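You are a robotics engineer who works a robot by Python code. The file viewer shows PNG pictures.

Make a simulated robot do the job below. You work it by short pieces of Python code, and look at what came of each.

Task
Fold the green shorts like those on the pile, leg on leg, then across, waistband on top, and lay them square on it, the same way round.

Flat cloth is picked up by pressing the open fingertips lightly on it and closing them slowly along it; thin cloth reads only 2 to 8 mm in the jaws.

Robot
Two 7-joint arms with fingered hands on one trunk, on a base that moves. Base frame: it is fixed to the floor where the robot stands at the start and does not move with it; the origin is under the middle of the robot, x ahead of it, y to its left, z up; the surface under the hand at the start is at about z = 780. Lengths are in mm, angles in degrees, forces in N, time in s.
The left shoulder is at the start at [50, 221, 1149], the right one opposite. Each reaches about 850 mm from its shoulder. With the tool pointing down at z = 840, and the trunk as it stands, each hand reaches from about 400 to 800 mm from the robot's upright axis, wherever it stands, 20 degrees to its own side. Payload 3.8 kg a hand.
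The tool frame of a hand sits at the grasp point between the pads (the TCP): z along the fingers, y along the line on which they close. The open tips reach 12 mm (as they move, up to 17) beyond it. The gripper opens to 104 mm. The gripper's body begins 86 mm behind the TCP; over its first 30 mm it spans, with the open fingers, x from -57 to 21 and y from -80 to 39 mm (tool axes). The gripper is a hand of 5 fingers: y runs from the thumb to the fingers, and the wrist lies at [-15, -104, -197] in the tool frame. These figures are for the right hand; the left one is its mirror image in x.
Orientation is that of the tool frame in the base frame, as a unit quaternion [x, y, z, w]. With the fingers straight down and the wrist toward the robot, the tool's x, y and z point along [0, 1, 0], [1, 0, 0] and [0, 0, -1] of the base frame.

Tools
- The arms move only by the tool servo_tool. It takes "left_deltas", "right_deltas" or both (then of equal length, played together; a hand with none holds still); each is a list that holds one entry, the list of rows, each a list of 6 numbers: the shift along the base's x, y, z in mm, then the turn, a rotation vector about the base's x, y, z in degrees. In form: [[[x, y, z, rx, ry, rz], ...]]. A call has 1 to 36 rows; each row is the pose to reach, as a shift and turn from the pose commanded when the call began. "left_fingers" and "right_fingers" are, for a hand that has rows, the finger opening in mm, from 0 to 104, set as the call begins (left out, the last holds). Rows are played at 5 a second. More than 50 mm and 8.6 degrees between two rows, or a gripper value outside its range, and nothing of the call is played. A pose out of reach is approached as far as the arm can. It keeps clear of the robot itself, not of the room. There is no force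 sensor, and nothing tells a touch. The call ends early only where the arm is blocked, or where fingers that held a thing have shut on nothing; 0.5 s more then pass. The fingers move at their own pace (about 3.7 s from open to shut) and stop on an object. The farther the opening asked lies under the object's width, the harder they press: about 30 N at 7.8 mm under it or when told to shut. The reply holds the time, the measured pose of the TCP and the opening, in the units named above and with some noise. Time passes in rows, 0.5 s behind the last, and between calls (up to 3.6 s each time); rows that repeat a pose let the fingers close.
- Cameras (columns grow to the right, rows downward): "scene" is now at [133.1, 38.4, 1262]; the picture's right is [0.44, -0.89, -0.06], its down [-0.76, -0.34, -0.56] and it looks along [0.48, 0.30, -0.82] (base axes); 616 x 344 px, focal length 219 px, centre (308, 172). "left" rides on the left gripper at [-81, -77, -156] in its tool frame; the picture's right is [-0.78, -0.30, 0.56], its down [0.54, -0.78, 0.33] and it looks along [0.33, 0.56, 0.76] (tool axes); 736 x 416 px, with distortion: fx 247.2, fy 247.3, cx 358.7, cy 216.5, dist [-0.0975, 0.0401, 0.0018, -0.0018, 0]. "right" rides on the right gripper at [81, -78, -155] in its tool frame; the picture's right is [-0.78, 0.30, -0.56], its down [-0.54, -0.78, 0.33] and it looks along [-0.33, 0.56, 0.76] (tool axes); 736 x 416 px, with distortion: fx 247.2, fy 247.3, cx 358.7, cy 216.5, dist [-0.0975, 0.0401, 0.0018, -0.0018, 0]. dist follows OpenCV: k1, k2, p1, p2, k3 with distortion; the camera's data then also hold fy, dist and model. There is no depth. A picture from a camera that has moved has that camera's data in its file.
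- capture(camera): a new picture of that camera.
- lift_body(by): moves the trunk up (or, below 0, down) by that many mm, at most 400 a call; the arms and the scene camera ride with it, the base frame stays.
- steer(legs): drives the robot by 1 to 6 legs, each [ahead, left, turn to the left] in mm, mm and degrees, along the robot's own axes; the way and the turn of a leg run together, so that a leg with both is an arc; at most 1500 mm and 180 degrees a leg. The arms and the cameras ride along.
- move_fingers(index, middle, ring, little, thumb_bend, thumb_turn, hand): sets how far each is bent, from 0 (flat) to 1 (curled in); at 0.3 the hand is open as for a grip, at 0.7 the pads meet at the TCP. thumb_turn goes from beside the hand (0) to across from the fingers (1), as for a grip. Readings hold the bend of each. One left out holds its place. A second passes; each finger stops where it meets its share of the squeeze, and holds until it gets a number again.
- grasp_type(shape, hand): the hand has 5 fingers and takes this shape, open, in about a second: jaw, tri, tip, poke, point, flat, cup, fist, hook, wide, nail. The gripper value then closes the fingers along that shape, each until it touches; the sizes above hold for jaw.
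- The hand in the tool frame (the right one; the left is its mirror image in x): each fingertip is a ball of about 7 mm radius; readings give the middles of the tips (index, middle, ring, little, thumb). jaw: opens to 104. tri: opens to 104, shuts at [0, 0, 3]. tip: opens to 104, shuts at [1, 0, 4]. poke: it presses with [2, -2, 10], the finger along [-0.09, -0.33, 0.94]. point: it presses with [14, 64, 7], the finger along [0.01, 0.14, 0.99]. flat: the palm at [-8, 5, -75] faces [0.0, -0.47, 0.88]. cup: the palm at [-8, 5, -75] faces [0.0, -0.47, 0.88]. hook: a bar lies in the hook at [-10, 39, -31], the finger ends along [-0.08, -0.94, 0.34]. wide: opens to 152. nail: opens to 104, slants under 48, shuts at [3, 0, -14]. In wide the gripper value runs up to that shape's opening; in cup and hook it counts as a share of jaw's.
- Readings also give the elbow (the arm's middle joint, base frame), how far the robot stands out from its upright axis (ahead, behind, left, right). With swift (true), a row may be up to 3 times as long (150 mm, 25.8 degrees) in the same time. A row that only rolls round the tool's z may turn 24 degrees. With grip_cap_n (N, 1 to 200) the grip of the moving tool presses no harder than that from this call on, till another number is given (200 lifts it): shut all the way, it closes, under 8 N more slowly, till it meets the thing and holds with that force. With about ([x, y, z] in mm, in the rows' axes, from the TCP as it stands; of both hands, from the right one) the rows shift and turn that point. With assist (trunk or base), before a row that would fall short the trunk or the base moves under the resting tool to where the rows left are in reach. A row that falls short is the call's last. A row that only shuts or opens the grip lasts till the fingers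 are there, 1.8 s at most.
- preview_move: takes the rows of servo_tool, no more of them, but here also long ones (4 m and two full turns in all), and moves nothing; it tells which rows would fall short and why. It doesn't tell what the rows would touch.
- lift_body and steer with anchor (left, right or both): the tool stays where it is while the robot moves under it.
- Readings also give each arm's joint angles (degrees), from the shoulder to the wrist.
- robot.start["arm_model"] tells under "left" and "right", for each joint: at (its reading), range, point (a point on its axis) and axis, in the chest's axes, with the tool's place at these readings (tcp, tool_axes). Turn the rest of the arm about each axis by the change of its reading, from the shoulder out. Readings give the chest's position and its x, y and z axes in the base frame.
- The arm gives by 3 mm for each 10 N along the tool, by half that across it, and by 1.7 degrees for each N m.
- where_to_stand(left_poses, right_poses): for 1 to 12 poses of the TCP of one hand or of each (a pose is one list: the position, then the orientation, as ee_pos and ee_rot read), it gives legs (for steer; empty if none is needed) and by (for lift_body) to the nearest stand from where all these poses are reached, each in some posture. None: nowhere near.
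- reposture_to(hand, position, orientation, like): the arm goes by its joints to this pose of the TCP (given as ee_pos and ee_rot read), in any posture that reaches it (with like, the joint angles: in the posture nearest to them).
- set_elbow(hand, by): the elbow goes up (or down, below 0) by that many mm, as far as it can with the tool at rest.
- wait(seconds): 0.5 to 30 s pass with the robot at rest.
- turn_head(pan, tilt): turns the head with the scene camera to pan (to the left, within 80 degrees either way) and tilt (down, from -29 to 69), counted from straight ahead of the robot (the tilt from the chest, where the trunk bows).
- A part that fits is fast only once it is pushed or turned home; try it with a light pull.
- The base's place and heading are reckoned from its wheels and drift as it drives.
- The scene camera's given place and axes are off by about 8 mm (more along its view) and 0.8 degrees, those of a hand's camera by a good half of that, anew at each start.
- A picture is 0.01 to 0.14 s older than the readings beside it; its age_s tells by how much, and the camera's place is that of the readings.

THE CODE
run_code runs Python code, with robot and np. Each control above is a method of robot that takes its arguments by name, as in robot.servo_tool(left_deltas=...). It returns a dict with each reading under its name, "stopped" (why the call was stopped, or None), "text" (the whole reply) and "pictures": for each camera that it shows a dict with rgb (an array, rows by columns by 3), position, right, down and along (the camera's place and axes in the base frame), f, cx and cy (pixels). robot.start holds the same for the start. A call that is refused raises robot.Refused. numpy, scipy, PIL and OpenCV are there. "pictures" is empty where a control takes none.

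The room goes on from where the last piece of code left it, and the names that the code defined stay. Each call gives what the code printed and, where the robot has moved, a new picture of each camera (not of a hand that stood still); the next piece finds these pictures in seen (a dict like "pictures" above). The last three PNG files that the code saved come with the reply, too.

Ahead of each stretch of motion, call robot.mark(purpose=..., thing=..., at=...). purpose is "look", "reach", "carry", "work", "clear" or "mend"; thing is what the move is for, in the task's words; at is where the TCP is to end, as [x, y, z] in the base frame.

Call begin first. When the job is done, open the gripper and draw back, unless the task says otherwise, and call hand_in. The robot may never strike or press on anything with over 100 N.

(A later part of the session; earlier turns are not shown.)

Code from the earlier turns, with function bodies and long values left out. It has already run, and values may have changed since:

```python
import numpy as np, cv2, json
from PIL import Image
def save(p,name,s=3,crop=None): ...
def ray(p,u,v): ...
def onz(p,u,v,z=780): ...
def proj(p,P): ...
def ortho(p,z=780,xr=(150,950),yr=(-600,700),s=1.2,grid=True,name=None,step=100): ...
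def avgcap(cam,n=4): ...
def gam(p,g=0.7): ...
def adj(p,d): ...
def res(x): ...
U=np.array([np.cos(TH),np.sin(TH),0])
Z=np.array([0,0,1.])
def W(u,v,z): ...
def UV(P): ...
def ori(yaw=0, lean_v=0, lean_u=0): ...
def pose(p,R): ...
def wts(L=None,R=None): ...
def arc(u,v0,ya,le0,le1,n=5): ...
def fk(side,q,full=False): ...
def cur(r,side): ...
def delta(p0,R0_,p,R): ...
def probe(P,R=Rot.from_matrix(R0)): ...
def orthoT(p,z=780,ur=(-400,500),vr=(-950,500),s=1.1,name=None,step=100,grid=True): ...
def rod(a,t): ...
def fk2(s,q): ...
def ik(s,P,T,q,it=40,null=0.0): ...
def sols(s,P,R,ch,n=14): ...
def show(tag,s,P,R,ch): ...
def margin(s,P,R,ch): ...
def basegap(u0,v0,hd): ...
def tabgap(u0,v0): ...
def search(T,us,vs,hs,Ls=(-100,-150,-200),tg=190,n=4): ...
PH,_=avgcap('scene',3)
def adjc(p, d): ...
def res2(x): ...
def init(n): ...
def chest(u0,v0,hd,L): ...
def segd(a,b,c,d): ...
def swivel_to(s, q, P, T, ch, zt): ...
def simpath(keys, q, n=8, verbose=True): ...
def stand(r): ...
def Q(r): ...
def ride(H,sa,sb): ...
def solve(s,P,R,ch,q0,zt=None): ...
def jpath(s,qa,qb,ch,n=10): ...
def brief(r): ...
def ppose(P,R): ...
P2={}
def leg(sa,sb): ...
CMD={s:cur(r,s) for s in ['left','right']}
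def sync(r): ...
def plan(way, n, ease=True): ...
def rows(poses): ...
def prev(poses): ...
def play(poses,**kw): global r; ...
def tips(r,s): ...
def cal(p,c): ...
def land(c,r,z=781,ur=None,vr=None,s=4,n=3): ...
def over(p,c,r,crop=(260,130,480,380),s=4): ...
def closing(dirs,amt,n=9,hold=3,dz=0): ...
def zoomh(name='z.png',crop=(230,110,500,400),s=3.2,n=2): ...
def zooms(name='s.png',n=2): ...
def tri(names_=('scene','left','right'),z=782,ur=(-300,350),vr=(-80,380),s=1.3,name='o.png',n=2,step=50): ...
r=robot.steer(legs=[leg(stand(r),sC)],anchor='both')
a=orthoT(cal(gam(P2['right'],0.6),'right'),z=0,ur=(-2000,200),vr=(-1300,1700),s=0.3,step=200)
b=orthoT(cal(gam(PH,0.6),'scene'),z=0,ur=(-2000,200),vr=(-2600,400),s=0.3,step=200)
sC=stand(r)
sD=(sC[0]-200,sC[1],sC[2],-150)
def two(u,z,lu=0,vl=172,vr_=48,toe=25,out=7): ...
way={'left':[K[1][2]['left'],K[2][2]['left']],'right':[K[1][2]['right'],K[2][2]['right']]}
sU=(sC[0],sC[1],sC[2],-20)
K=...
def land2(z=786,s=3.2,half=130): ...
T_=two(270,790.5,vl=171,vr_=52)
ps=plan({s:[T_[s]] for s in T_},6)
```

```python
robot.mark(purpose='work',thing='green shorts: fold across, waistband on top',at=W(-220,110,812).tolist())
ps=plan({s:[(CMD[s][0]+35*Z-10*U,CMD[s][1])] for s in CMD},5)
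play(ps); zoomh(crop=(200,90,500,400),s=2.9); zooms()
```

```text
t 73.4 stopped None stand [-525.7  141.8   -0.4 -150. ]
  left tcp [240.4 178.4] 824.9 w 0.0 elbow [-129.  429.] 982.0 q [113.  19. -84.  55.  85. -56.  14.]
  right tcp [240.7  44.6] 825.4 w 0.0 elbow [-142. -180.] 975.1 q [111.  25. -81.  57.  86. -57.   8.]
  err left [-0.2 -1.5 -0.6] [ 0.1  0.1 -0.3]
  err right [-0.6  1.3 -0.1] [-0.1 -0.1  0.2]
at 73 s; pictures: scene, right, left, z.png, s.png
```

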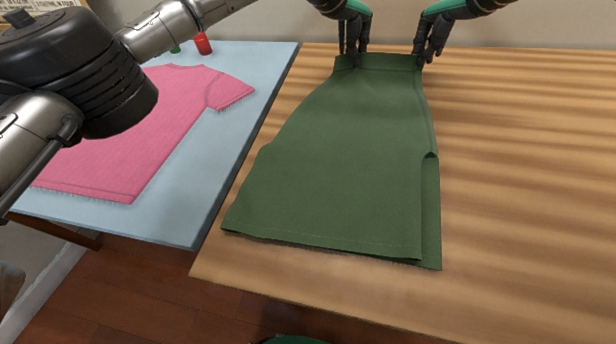

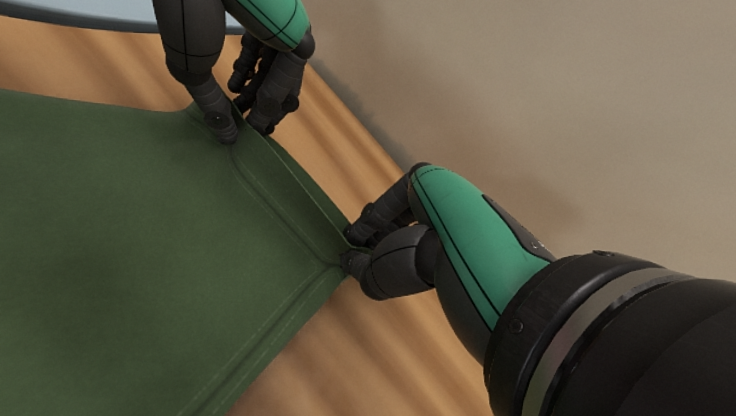

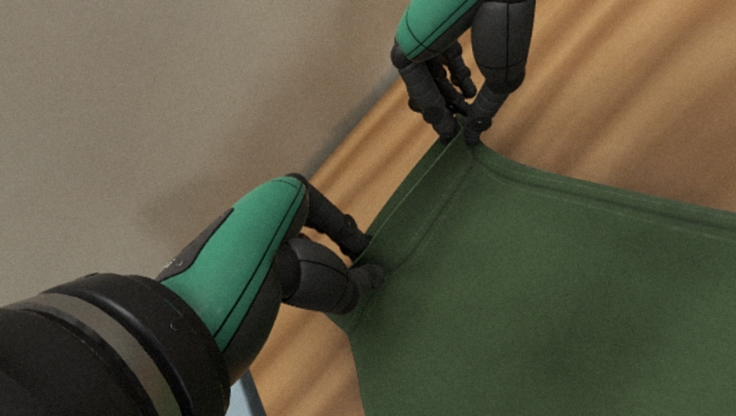

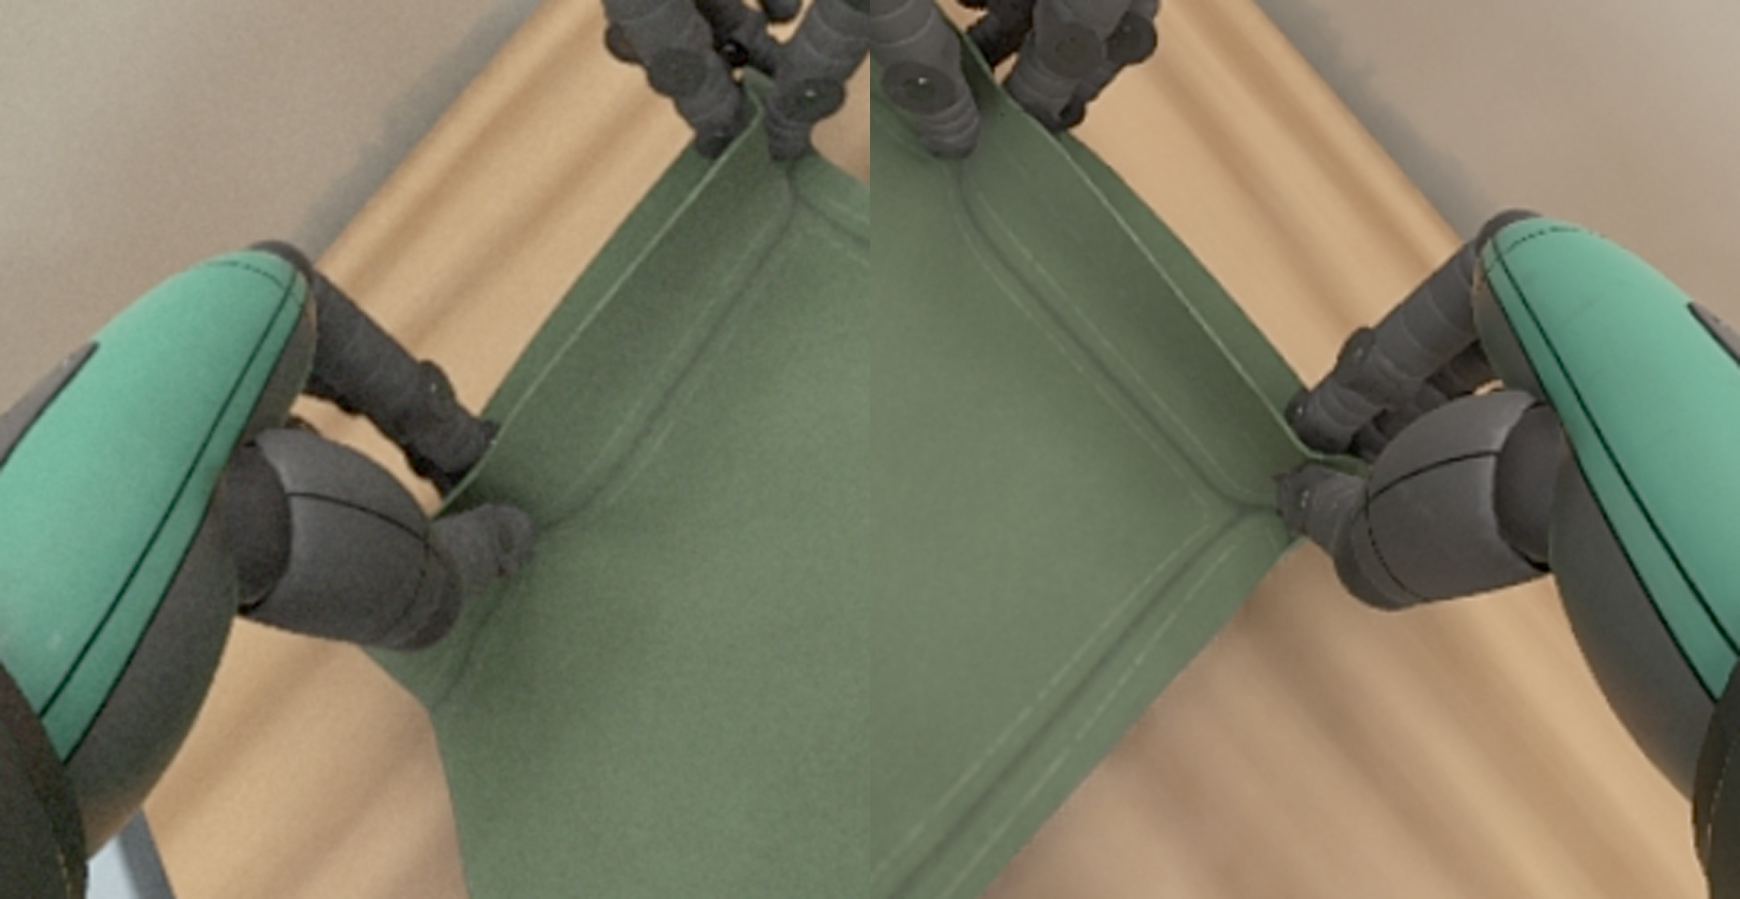

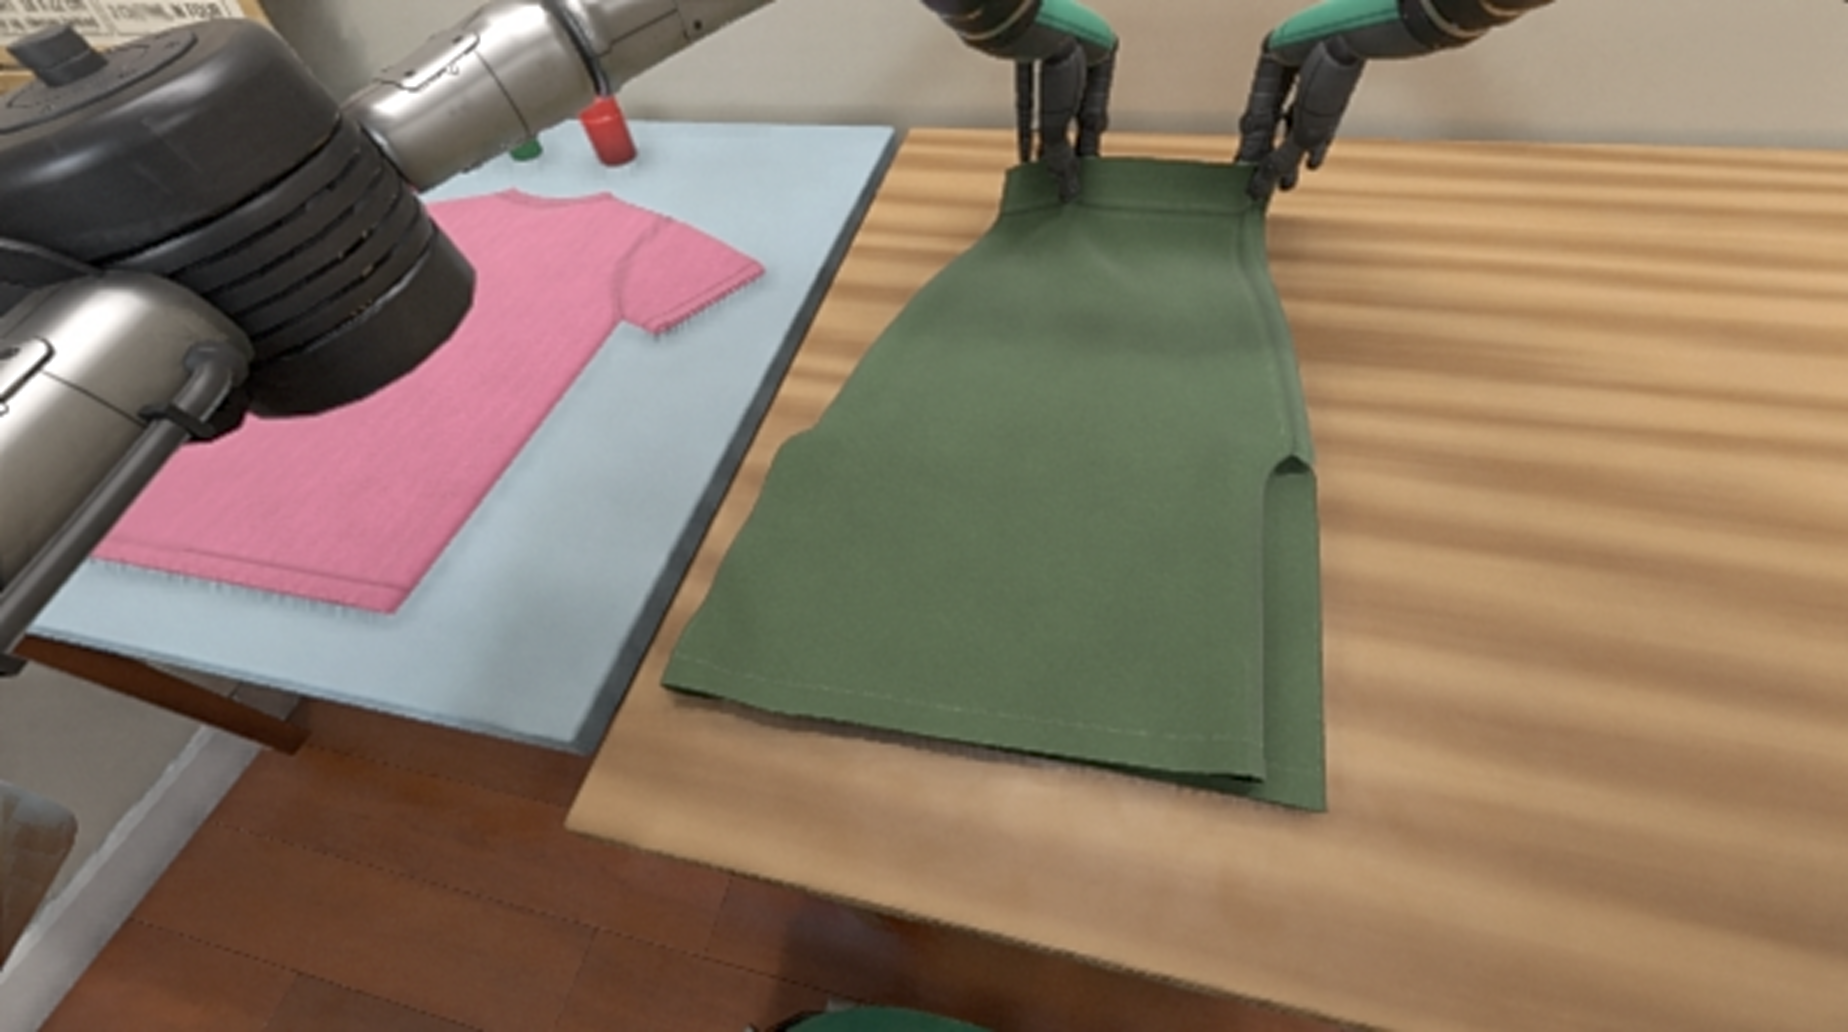

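```python
def ovl(c,lines,crop=(300,90,520,340),s=4,g=0.55):
    p,_=avgcap(c,4); q=cal(p,c); im=cv2.resize(gam(p,g)['rgb'],None,fx=s,fy=s,interpolation=cv2.INTER_CUBIC)
    for col,L in lines:
        for t in L: cv2.circle(im,tuple(int(k) for k in (proj(q,W(*t))+.5)*s),3,col,-1)
    return im[crop[1]*s:crop[3]*s,crop[0]*s:crop[2]*s]
lines=[((255,0,0),[(284,v,782) for v in range(30,195,10)]+[(288,192,787)]),((0,0,255),[(272,v,812) for v in range(30,195,10)])]
Image.fromarray(np.hstack([ovl('left',lines,(320,90,540,340)),ovl('right',lines,(190,70,410,320))])).save('a.png')
```

```text
at 73 s; pictures: a.png
```

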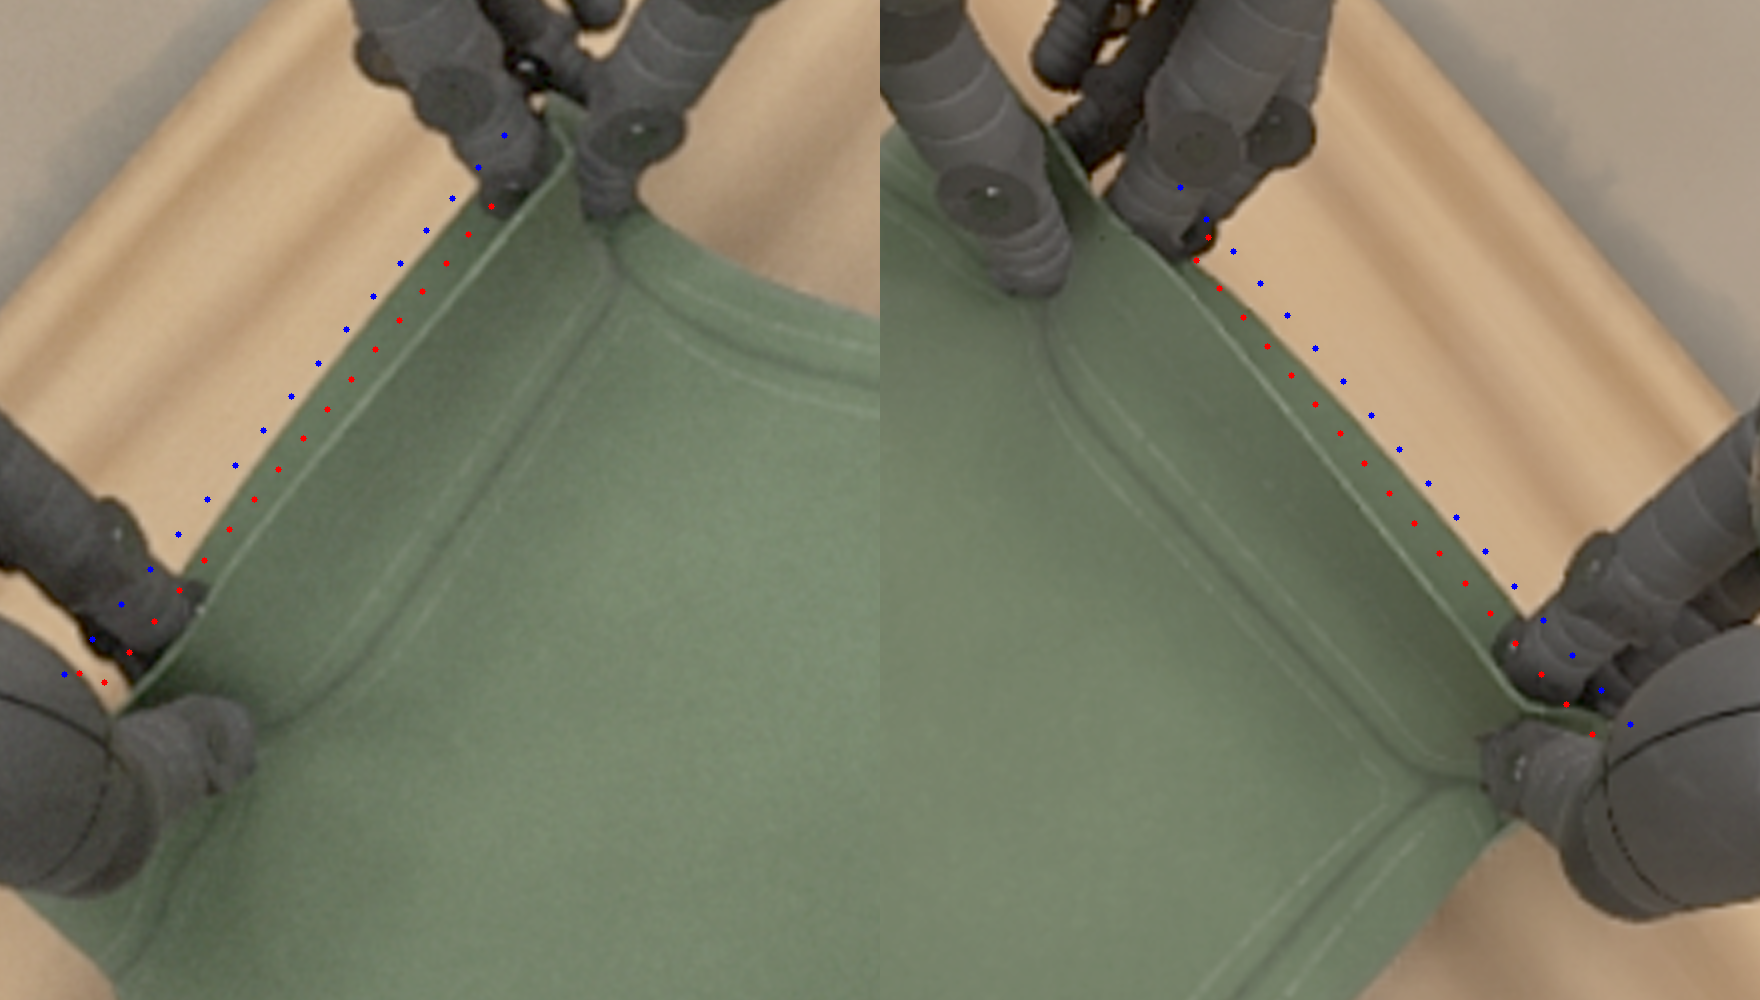

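```python
def sh(u,z,lu=0,dv=0):
    return {s:(W(u,UV(CMD[s][0])[1]+dv,z),ori(-25 if s=='left' else 25,7 if s=='left' else -7,lu)) for s in CMD}
def thru(*ws): return {s:[w[s] for w in ws] for s in ws[0]}
ps=plan(thru(sh(180,915,-2),sh(83,990,-6)),11)
if prev(ps):
    play(ps); zoomh(crop=(150,20,590,416),s=2); zooms()
```

```text
every row is in reach
t 76.1 stopped None stand [-525.7  141.8   -0.4 -150. ]
  left tcp [ 82.7 179.1] 989.3 w 0.0 elbow [-186.  526.] 1056.9 q [131.  40. -81.  99.  84. -70.  40.]
  right tcp [83.  44.5] 989.6 w 0.0 elbow [-208. -276.] 1035.0 q [126.  47. -75. 101.  85. -72.  33.]
  err left [-0.2 -0.7 -0.7] [-0.1  0.2  0.1]
  err right [-0.3  1.2 -0.4] [-0.1  0.1  0.3]
at 76 s; pictures: scene, right, left, z.png, s.png
```

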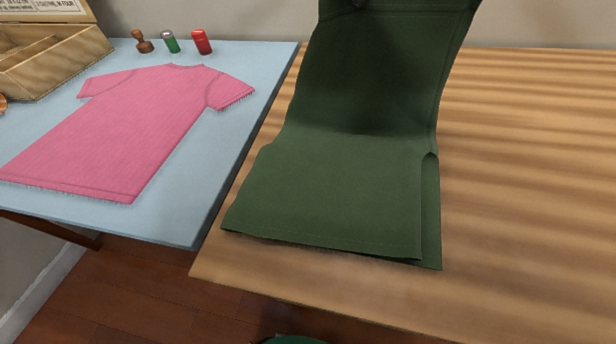

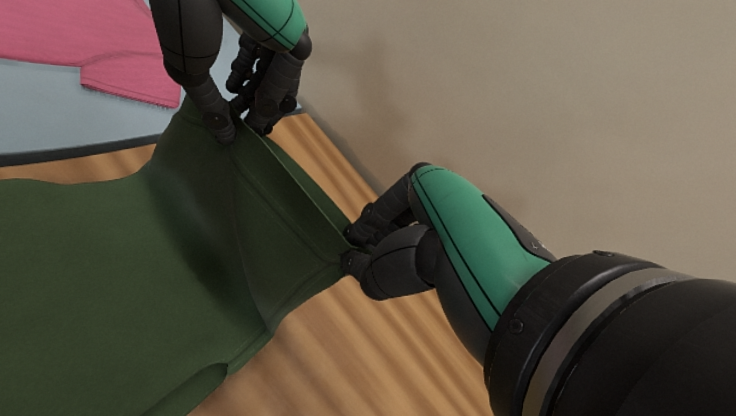

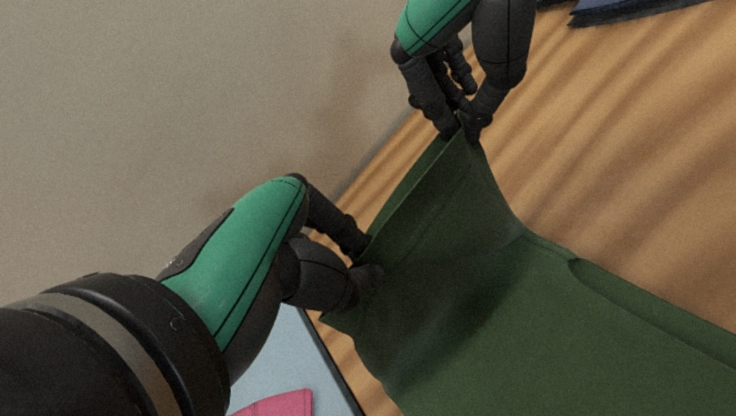

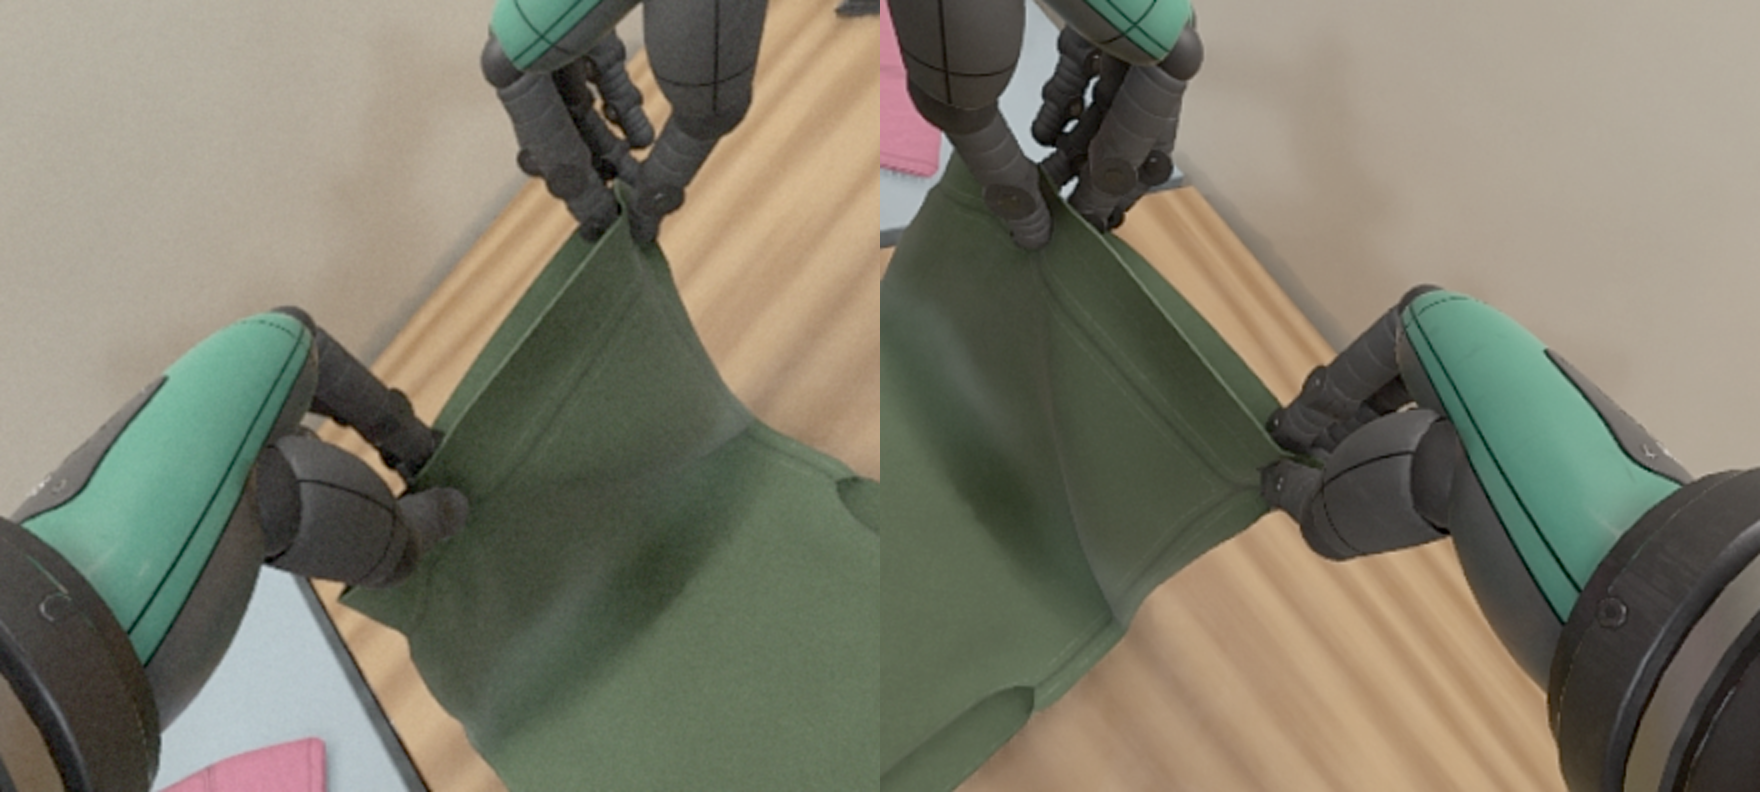

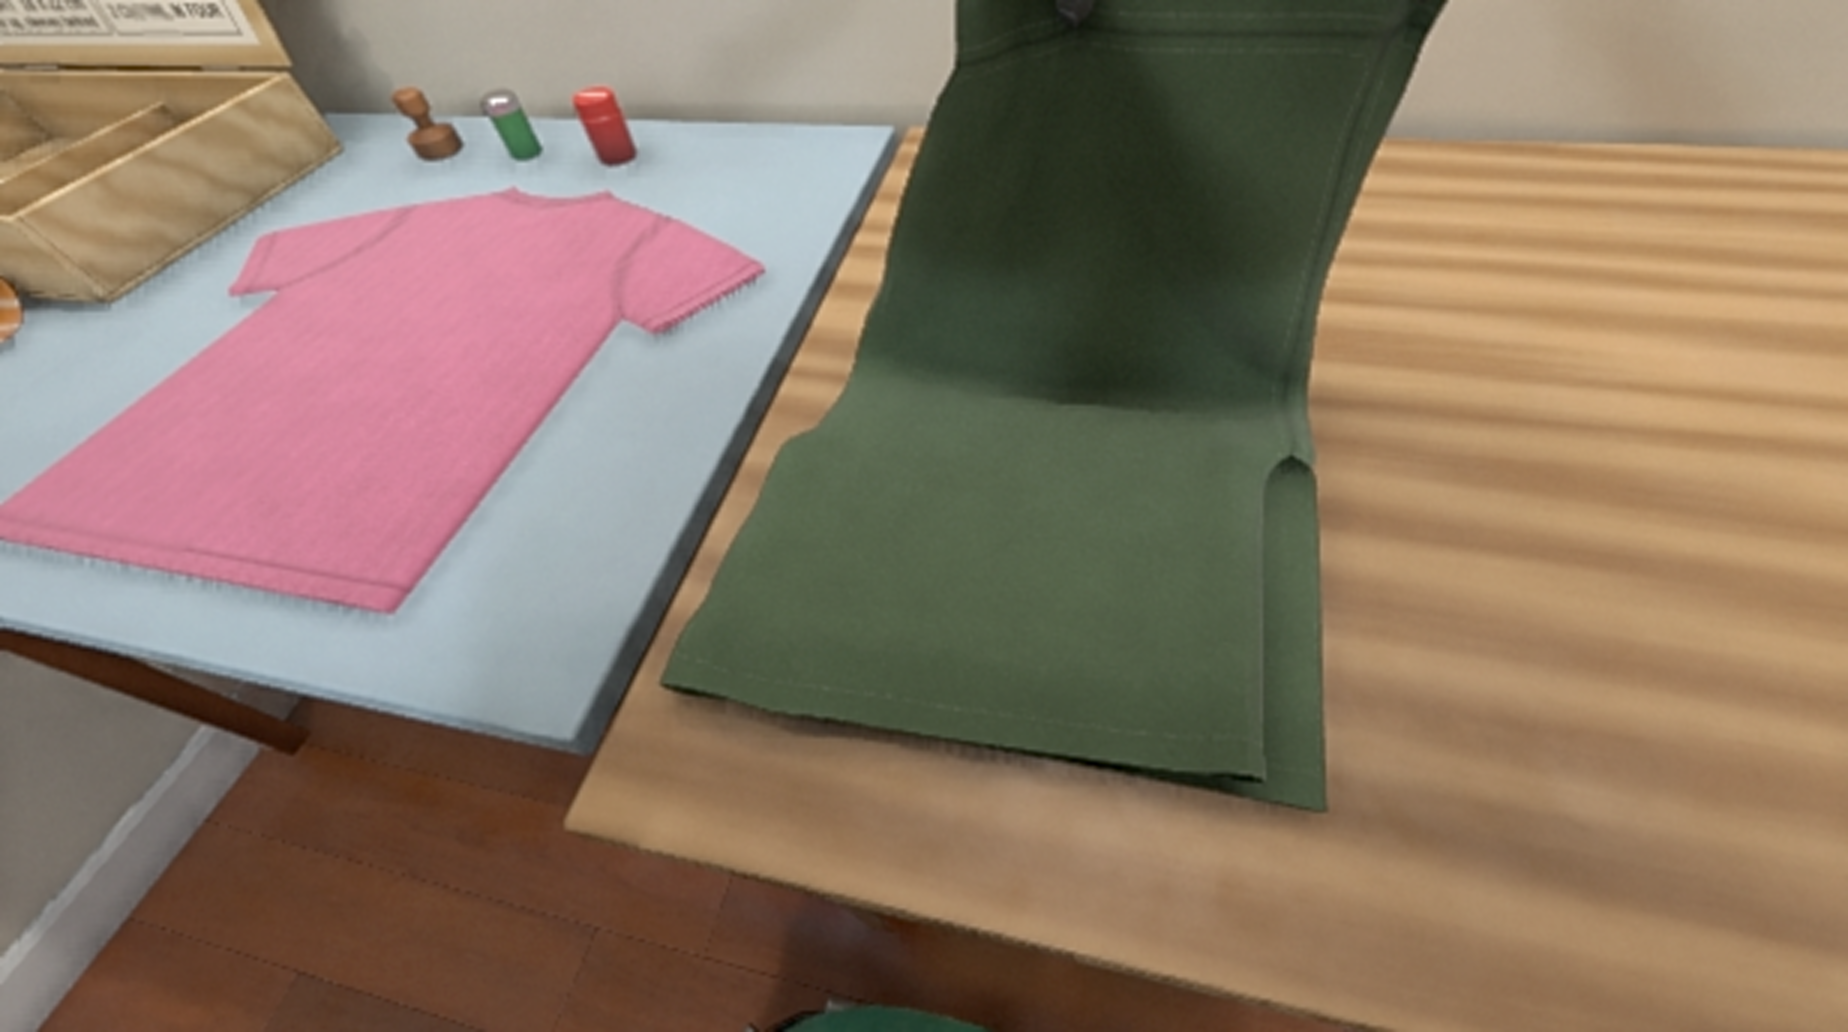

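```python
s_=stand(r)
r=robot.steer(legs=[leg(s_,(s_[0]-175,s_[1],s_[2]))]); sync(r); brief(r)
ps=plan(thru(sh(-165,912,-14),sh(-220,822,-24)),11); prev(ps)
simpath([('a',stand(r),dict(CMD)),('b',stand(r),sh(-165,912,-14)),('c',stand(r),sh(-220,822,-24))],Q(r))
zooms(); PP=tri(ur=(-280,140),vr=(-60,400),z=786)
```

```text
t 78.6 stopped None stand [-699.8  143.1   -0.8 -149. ]
  left tcp [-90.  175.5] 988.6 w 0.0 elbow [-356.  523.] 1057.0 q [131.  40. -81.  99.  84. -70.  40.]
  right tcp [-91.3  41. ] 989.0 w 0.0 elbow [-385. -276.] 1035.1 q [126.  47. -75. 101.  85. -72.  33.]
left hand would fall short: row 10, 11 (row 10: joint 4 at its end (1 is at the shoulder); short by 16.0 mm and 2.0 degrees; the last pose is in reach with the trunk moved by 50.0 mm; with assist the robot looks for a place from which the rows are in reach)
right hand would fall short: row 9, 10, 11 (row 9: joint 4 at its end (1 is at the shoulder); short by 17.0 mm and 2.0 degrees; the last pose is in reach with the trunk moved by 50.0 mm; with assist the robot looks for a place from which the rows are in reach)
a arm gap 152
    left err 0 [131.  40. -81. 100.  83. -70.  41.] elbow [-354.  526.] 1059 min 1059
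    right err 0 [126.  48. -75. 102.  85. -72.  33.] elbow [-382. -279.] 1036 min 1036
b arm gap 152
    left err 0 [127.  52. -86. 129.  63. -66.  61.] elbow [-384.  571.] 1030 min 1030
    right err 0 [119.  63. -79. 131.  68. -63.  49.] elbow [-437. -329.] 1002 min 1002
c arm gap 152
    left err 28 [ 129.   50. -107.  141.   37.  -65.   81.] elbow [-377.  564.] 1030 min 1007
    right err 39 [ 142.   65. -121.  141.   45.  -46.   67.] elbow [-460. -336.] 1036 min 987
at 79 s; pictures: scene, right, left, s.png, o.png
```

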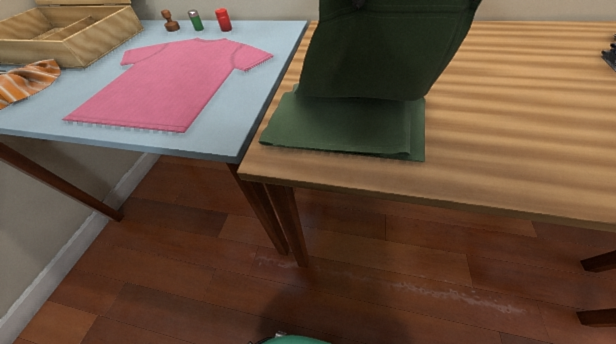

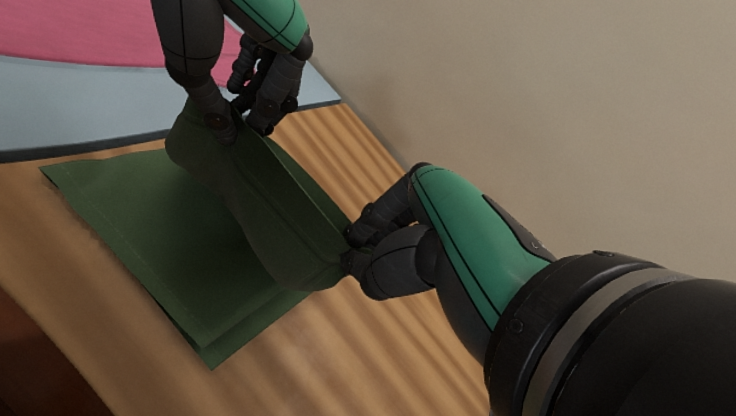

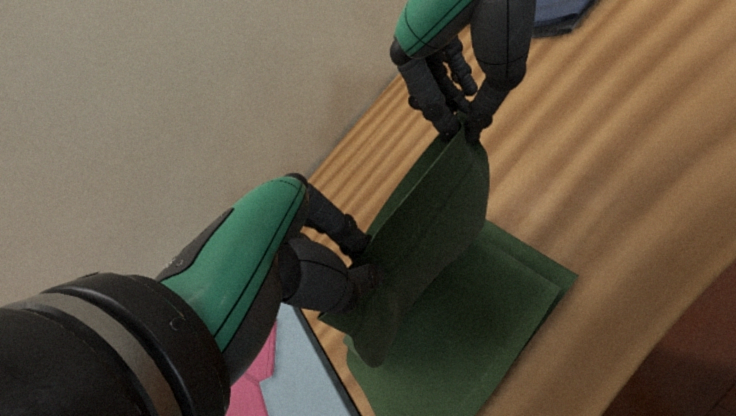

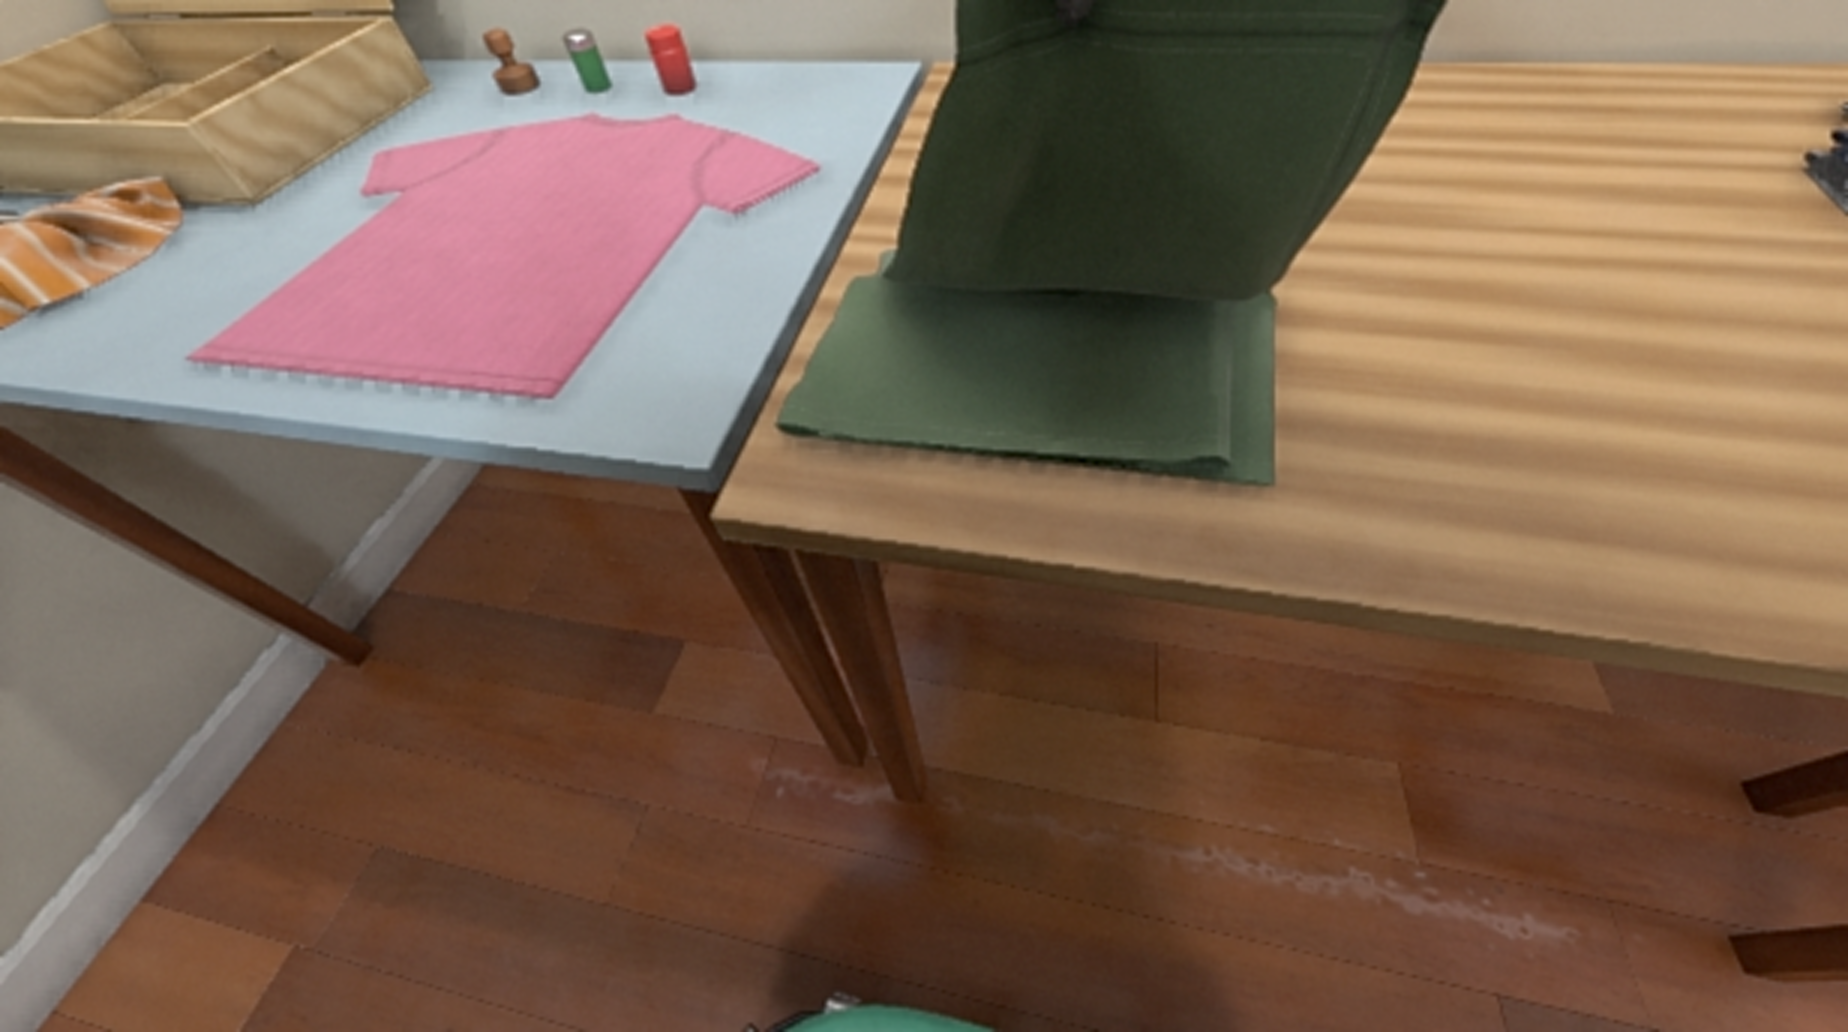

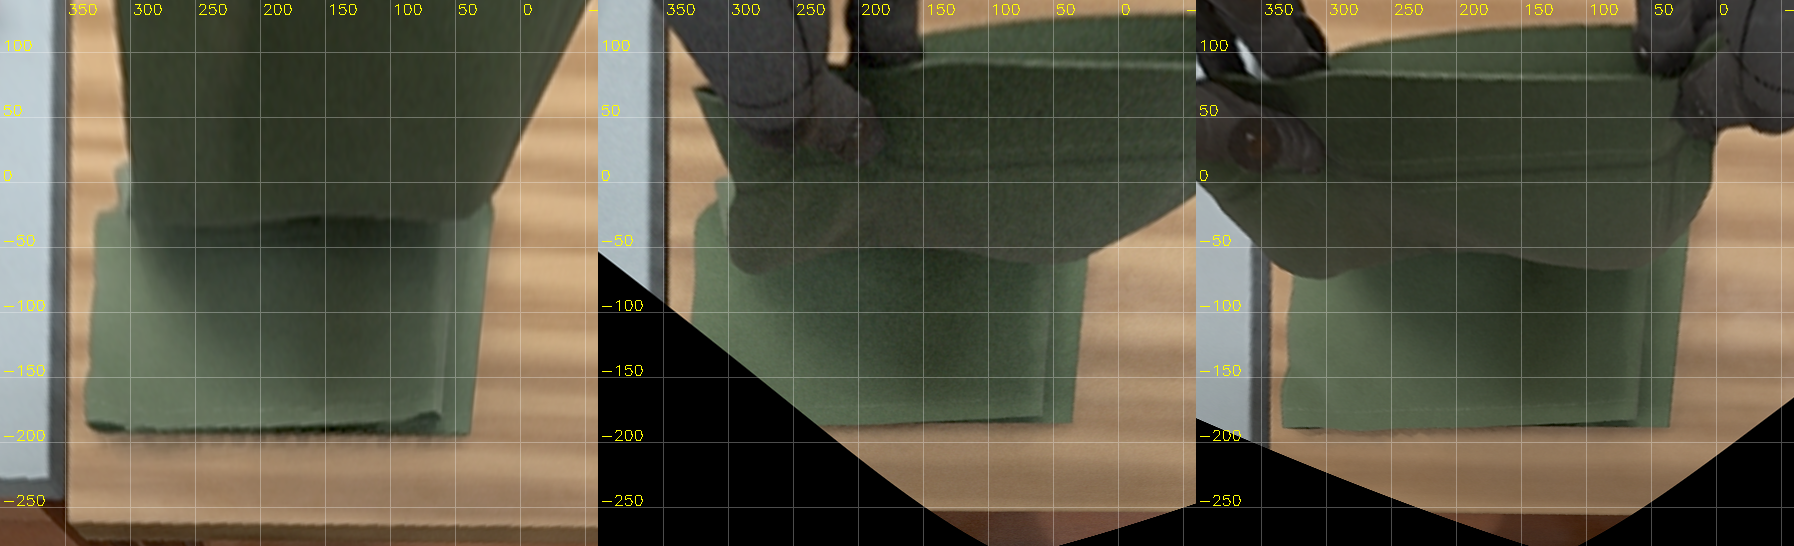

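```python
for le in [-14,-11,-8,-5]:
    ps=plan(thru(sh(-168,912,le*0.8,3),sh(-224,818,le,4)),11)
    if prev(ps): break
print(le)
play(ps); zooms(); PP=tri(ur=(-300,120),vr=(-60,400),z=795); zoomh(crop=(150,20,590,416),s=2)
```

```text
right hand would fall short: row 10, 11 (row 10: joint 4 at its end (1 is at the shoulder); short by 7.0 mm and 0.0 degrees; the last pose is in reach with the trunk moved by 50.0 mm; with assist the robot looks for a place from which the rows are in reach)
every row is in reach
-11
t 82.1 stopped None stand [-699.7  143.    -0.8 -149. ]
  left tcp [-225.1  179.1] 819.0 w 0.0 elbow [-397.  586.] 989.9 q [117.  56. -92. 142.  48. -67.  72.]
  right tcp [-223.4   46.1] 819.3 w 0.0 elbow [-463. -342.] 969.1 q [109.  68. -84. 144.  52. -61.  59.]
  err left [-1.  -0.6  1. ] [-0.  -0.3  0.3]
  err right [0.3 1.3 1.3] [-0.1 -0.1 -0.1]
at 82 s; pictures: scene, right, left, s.png, o.png, z.png
```

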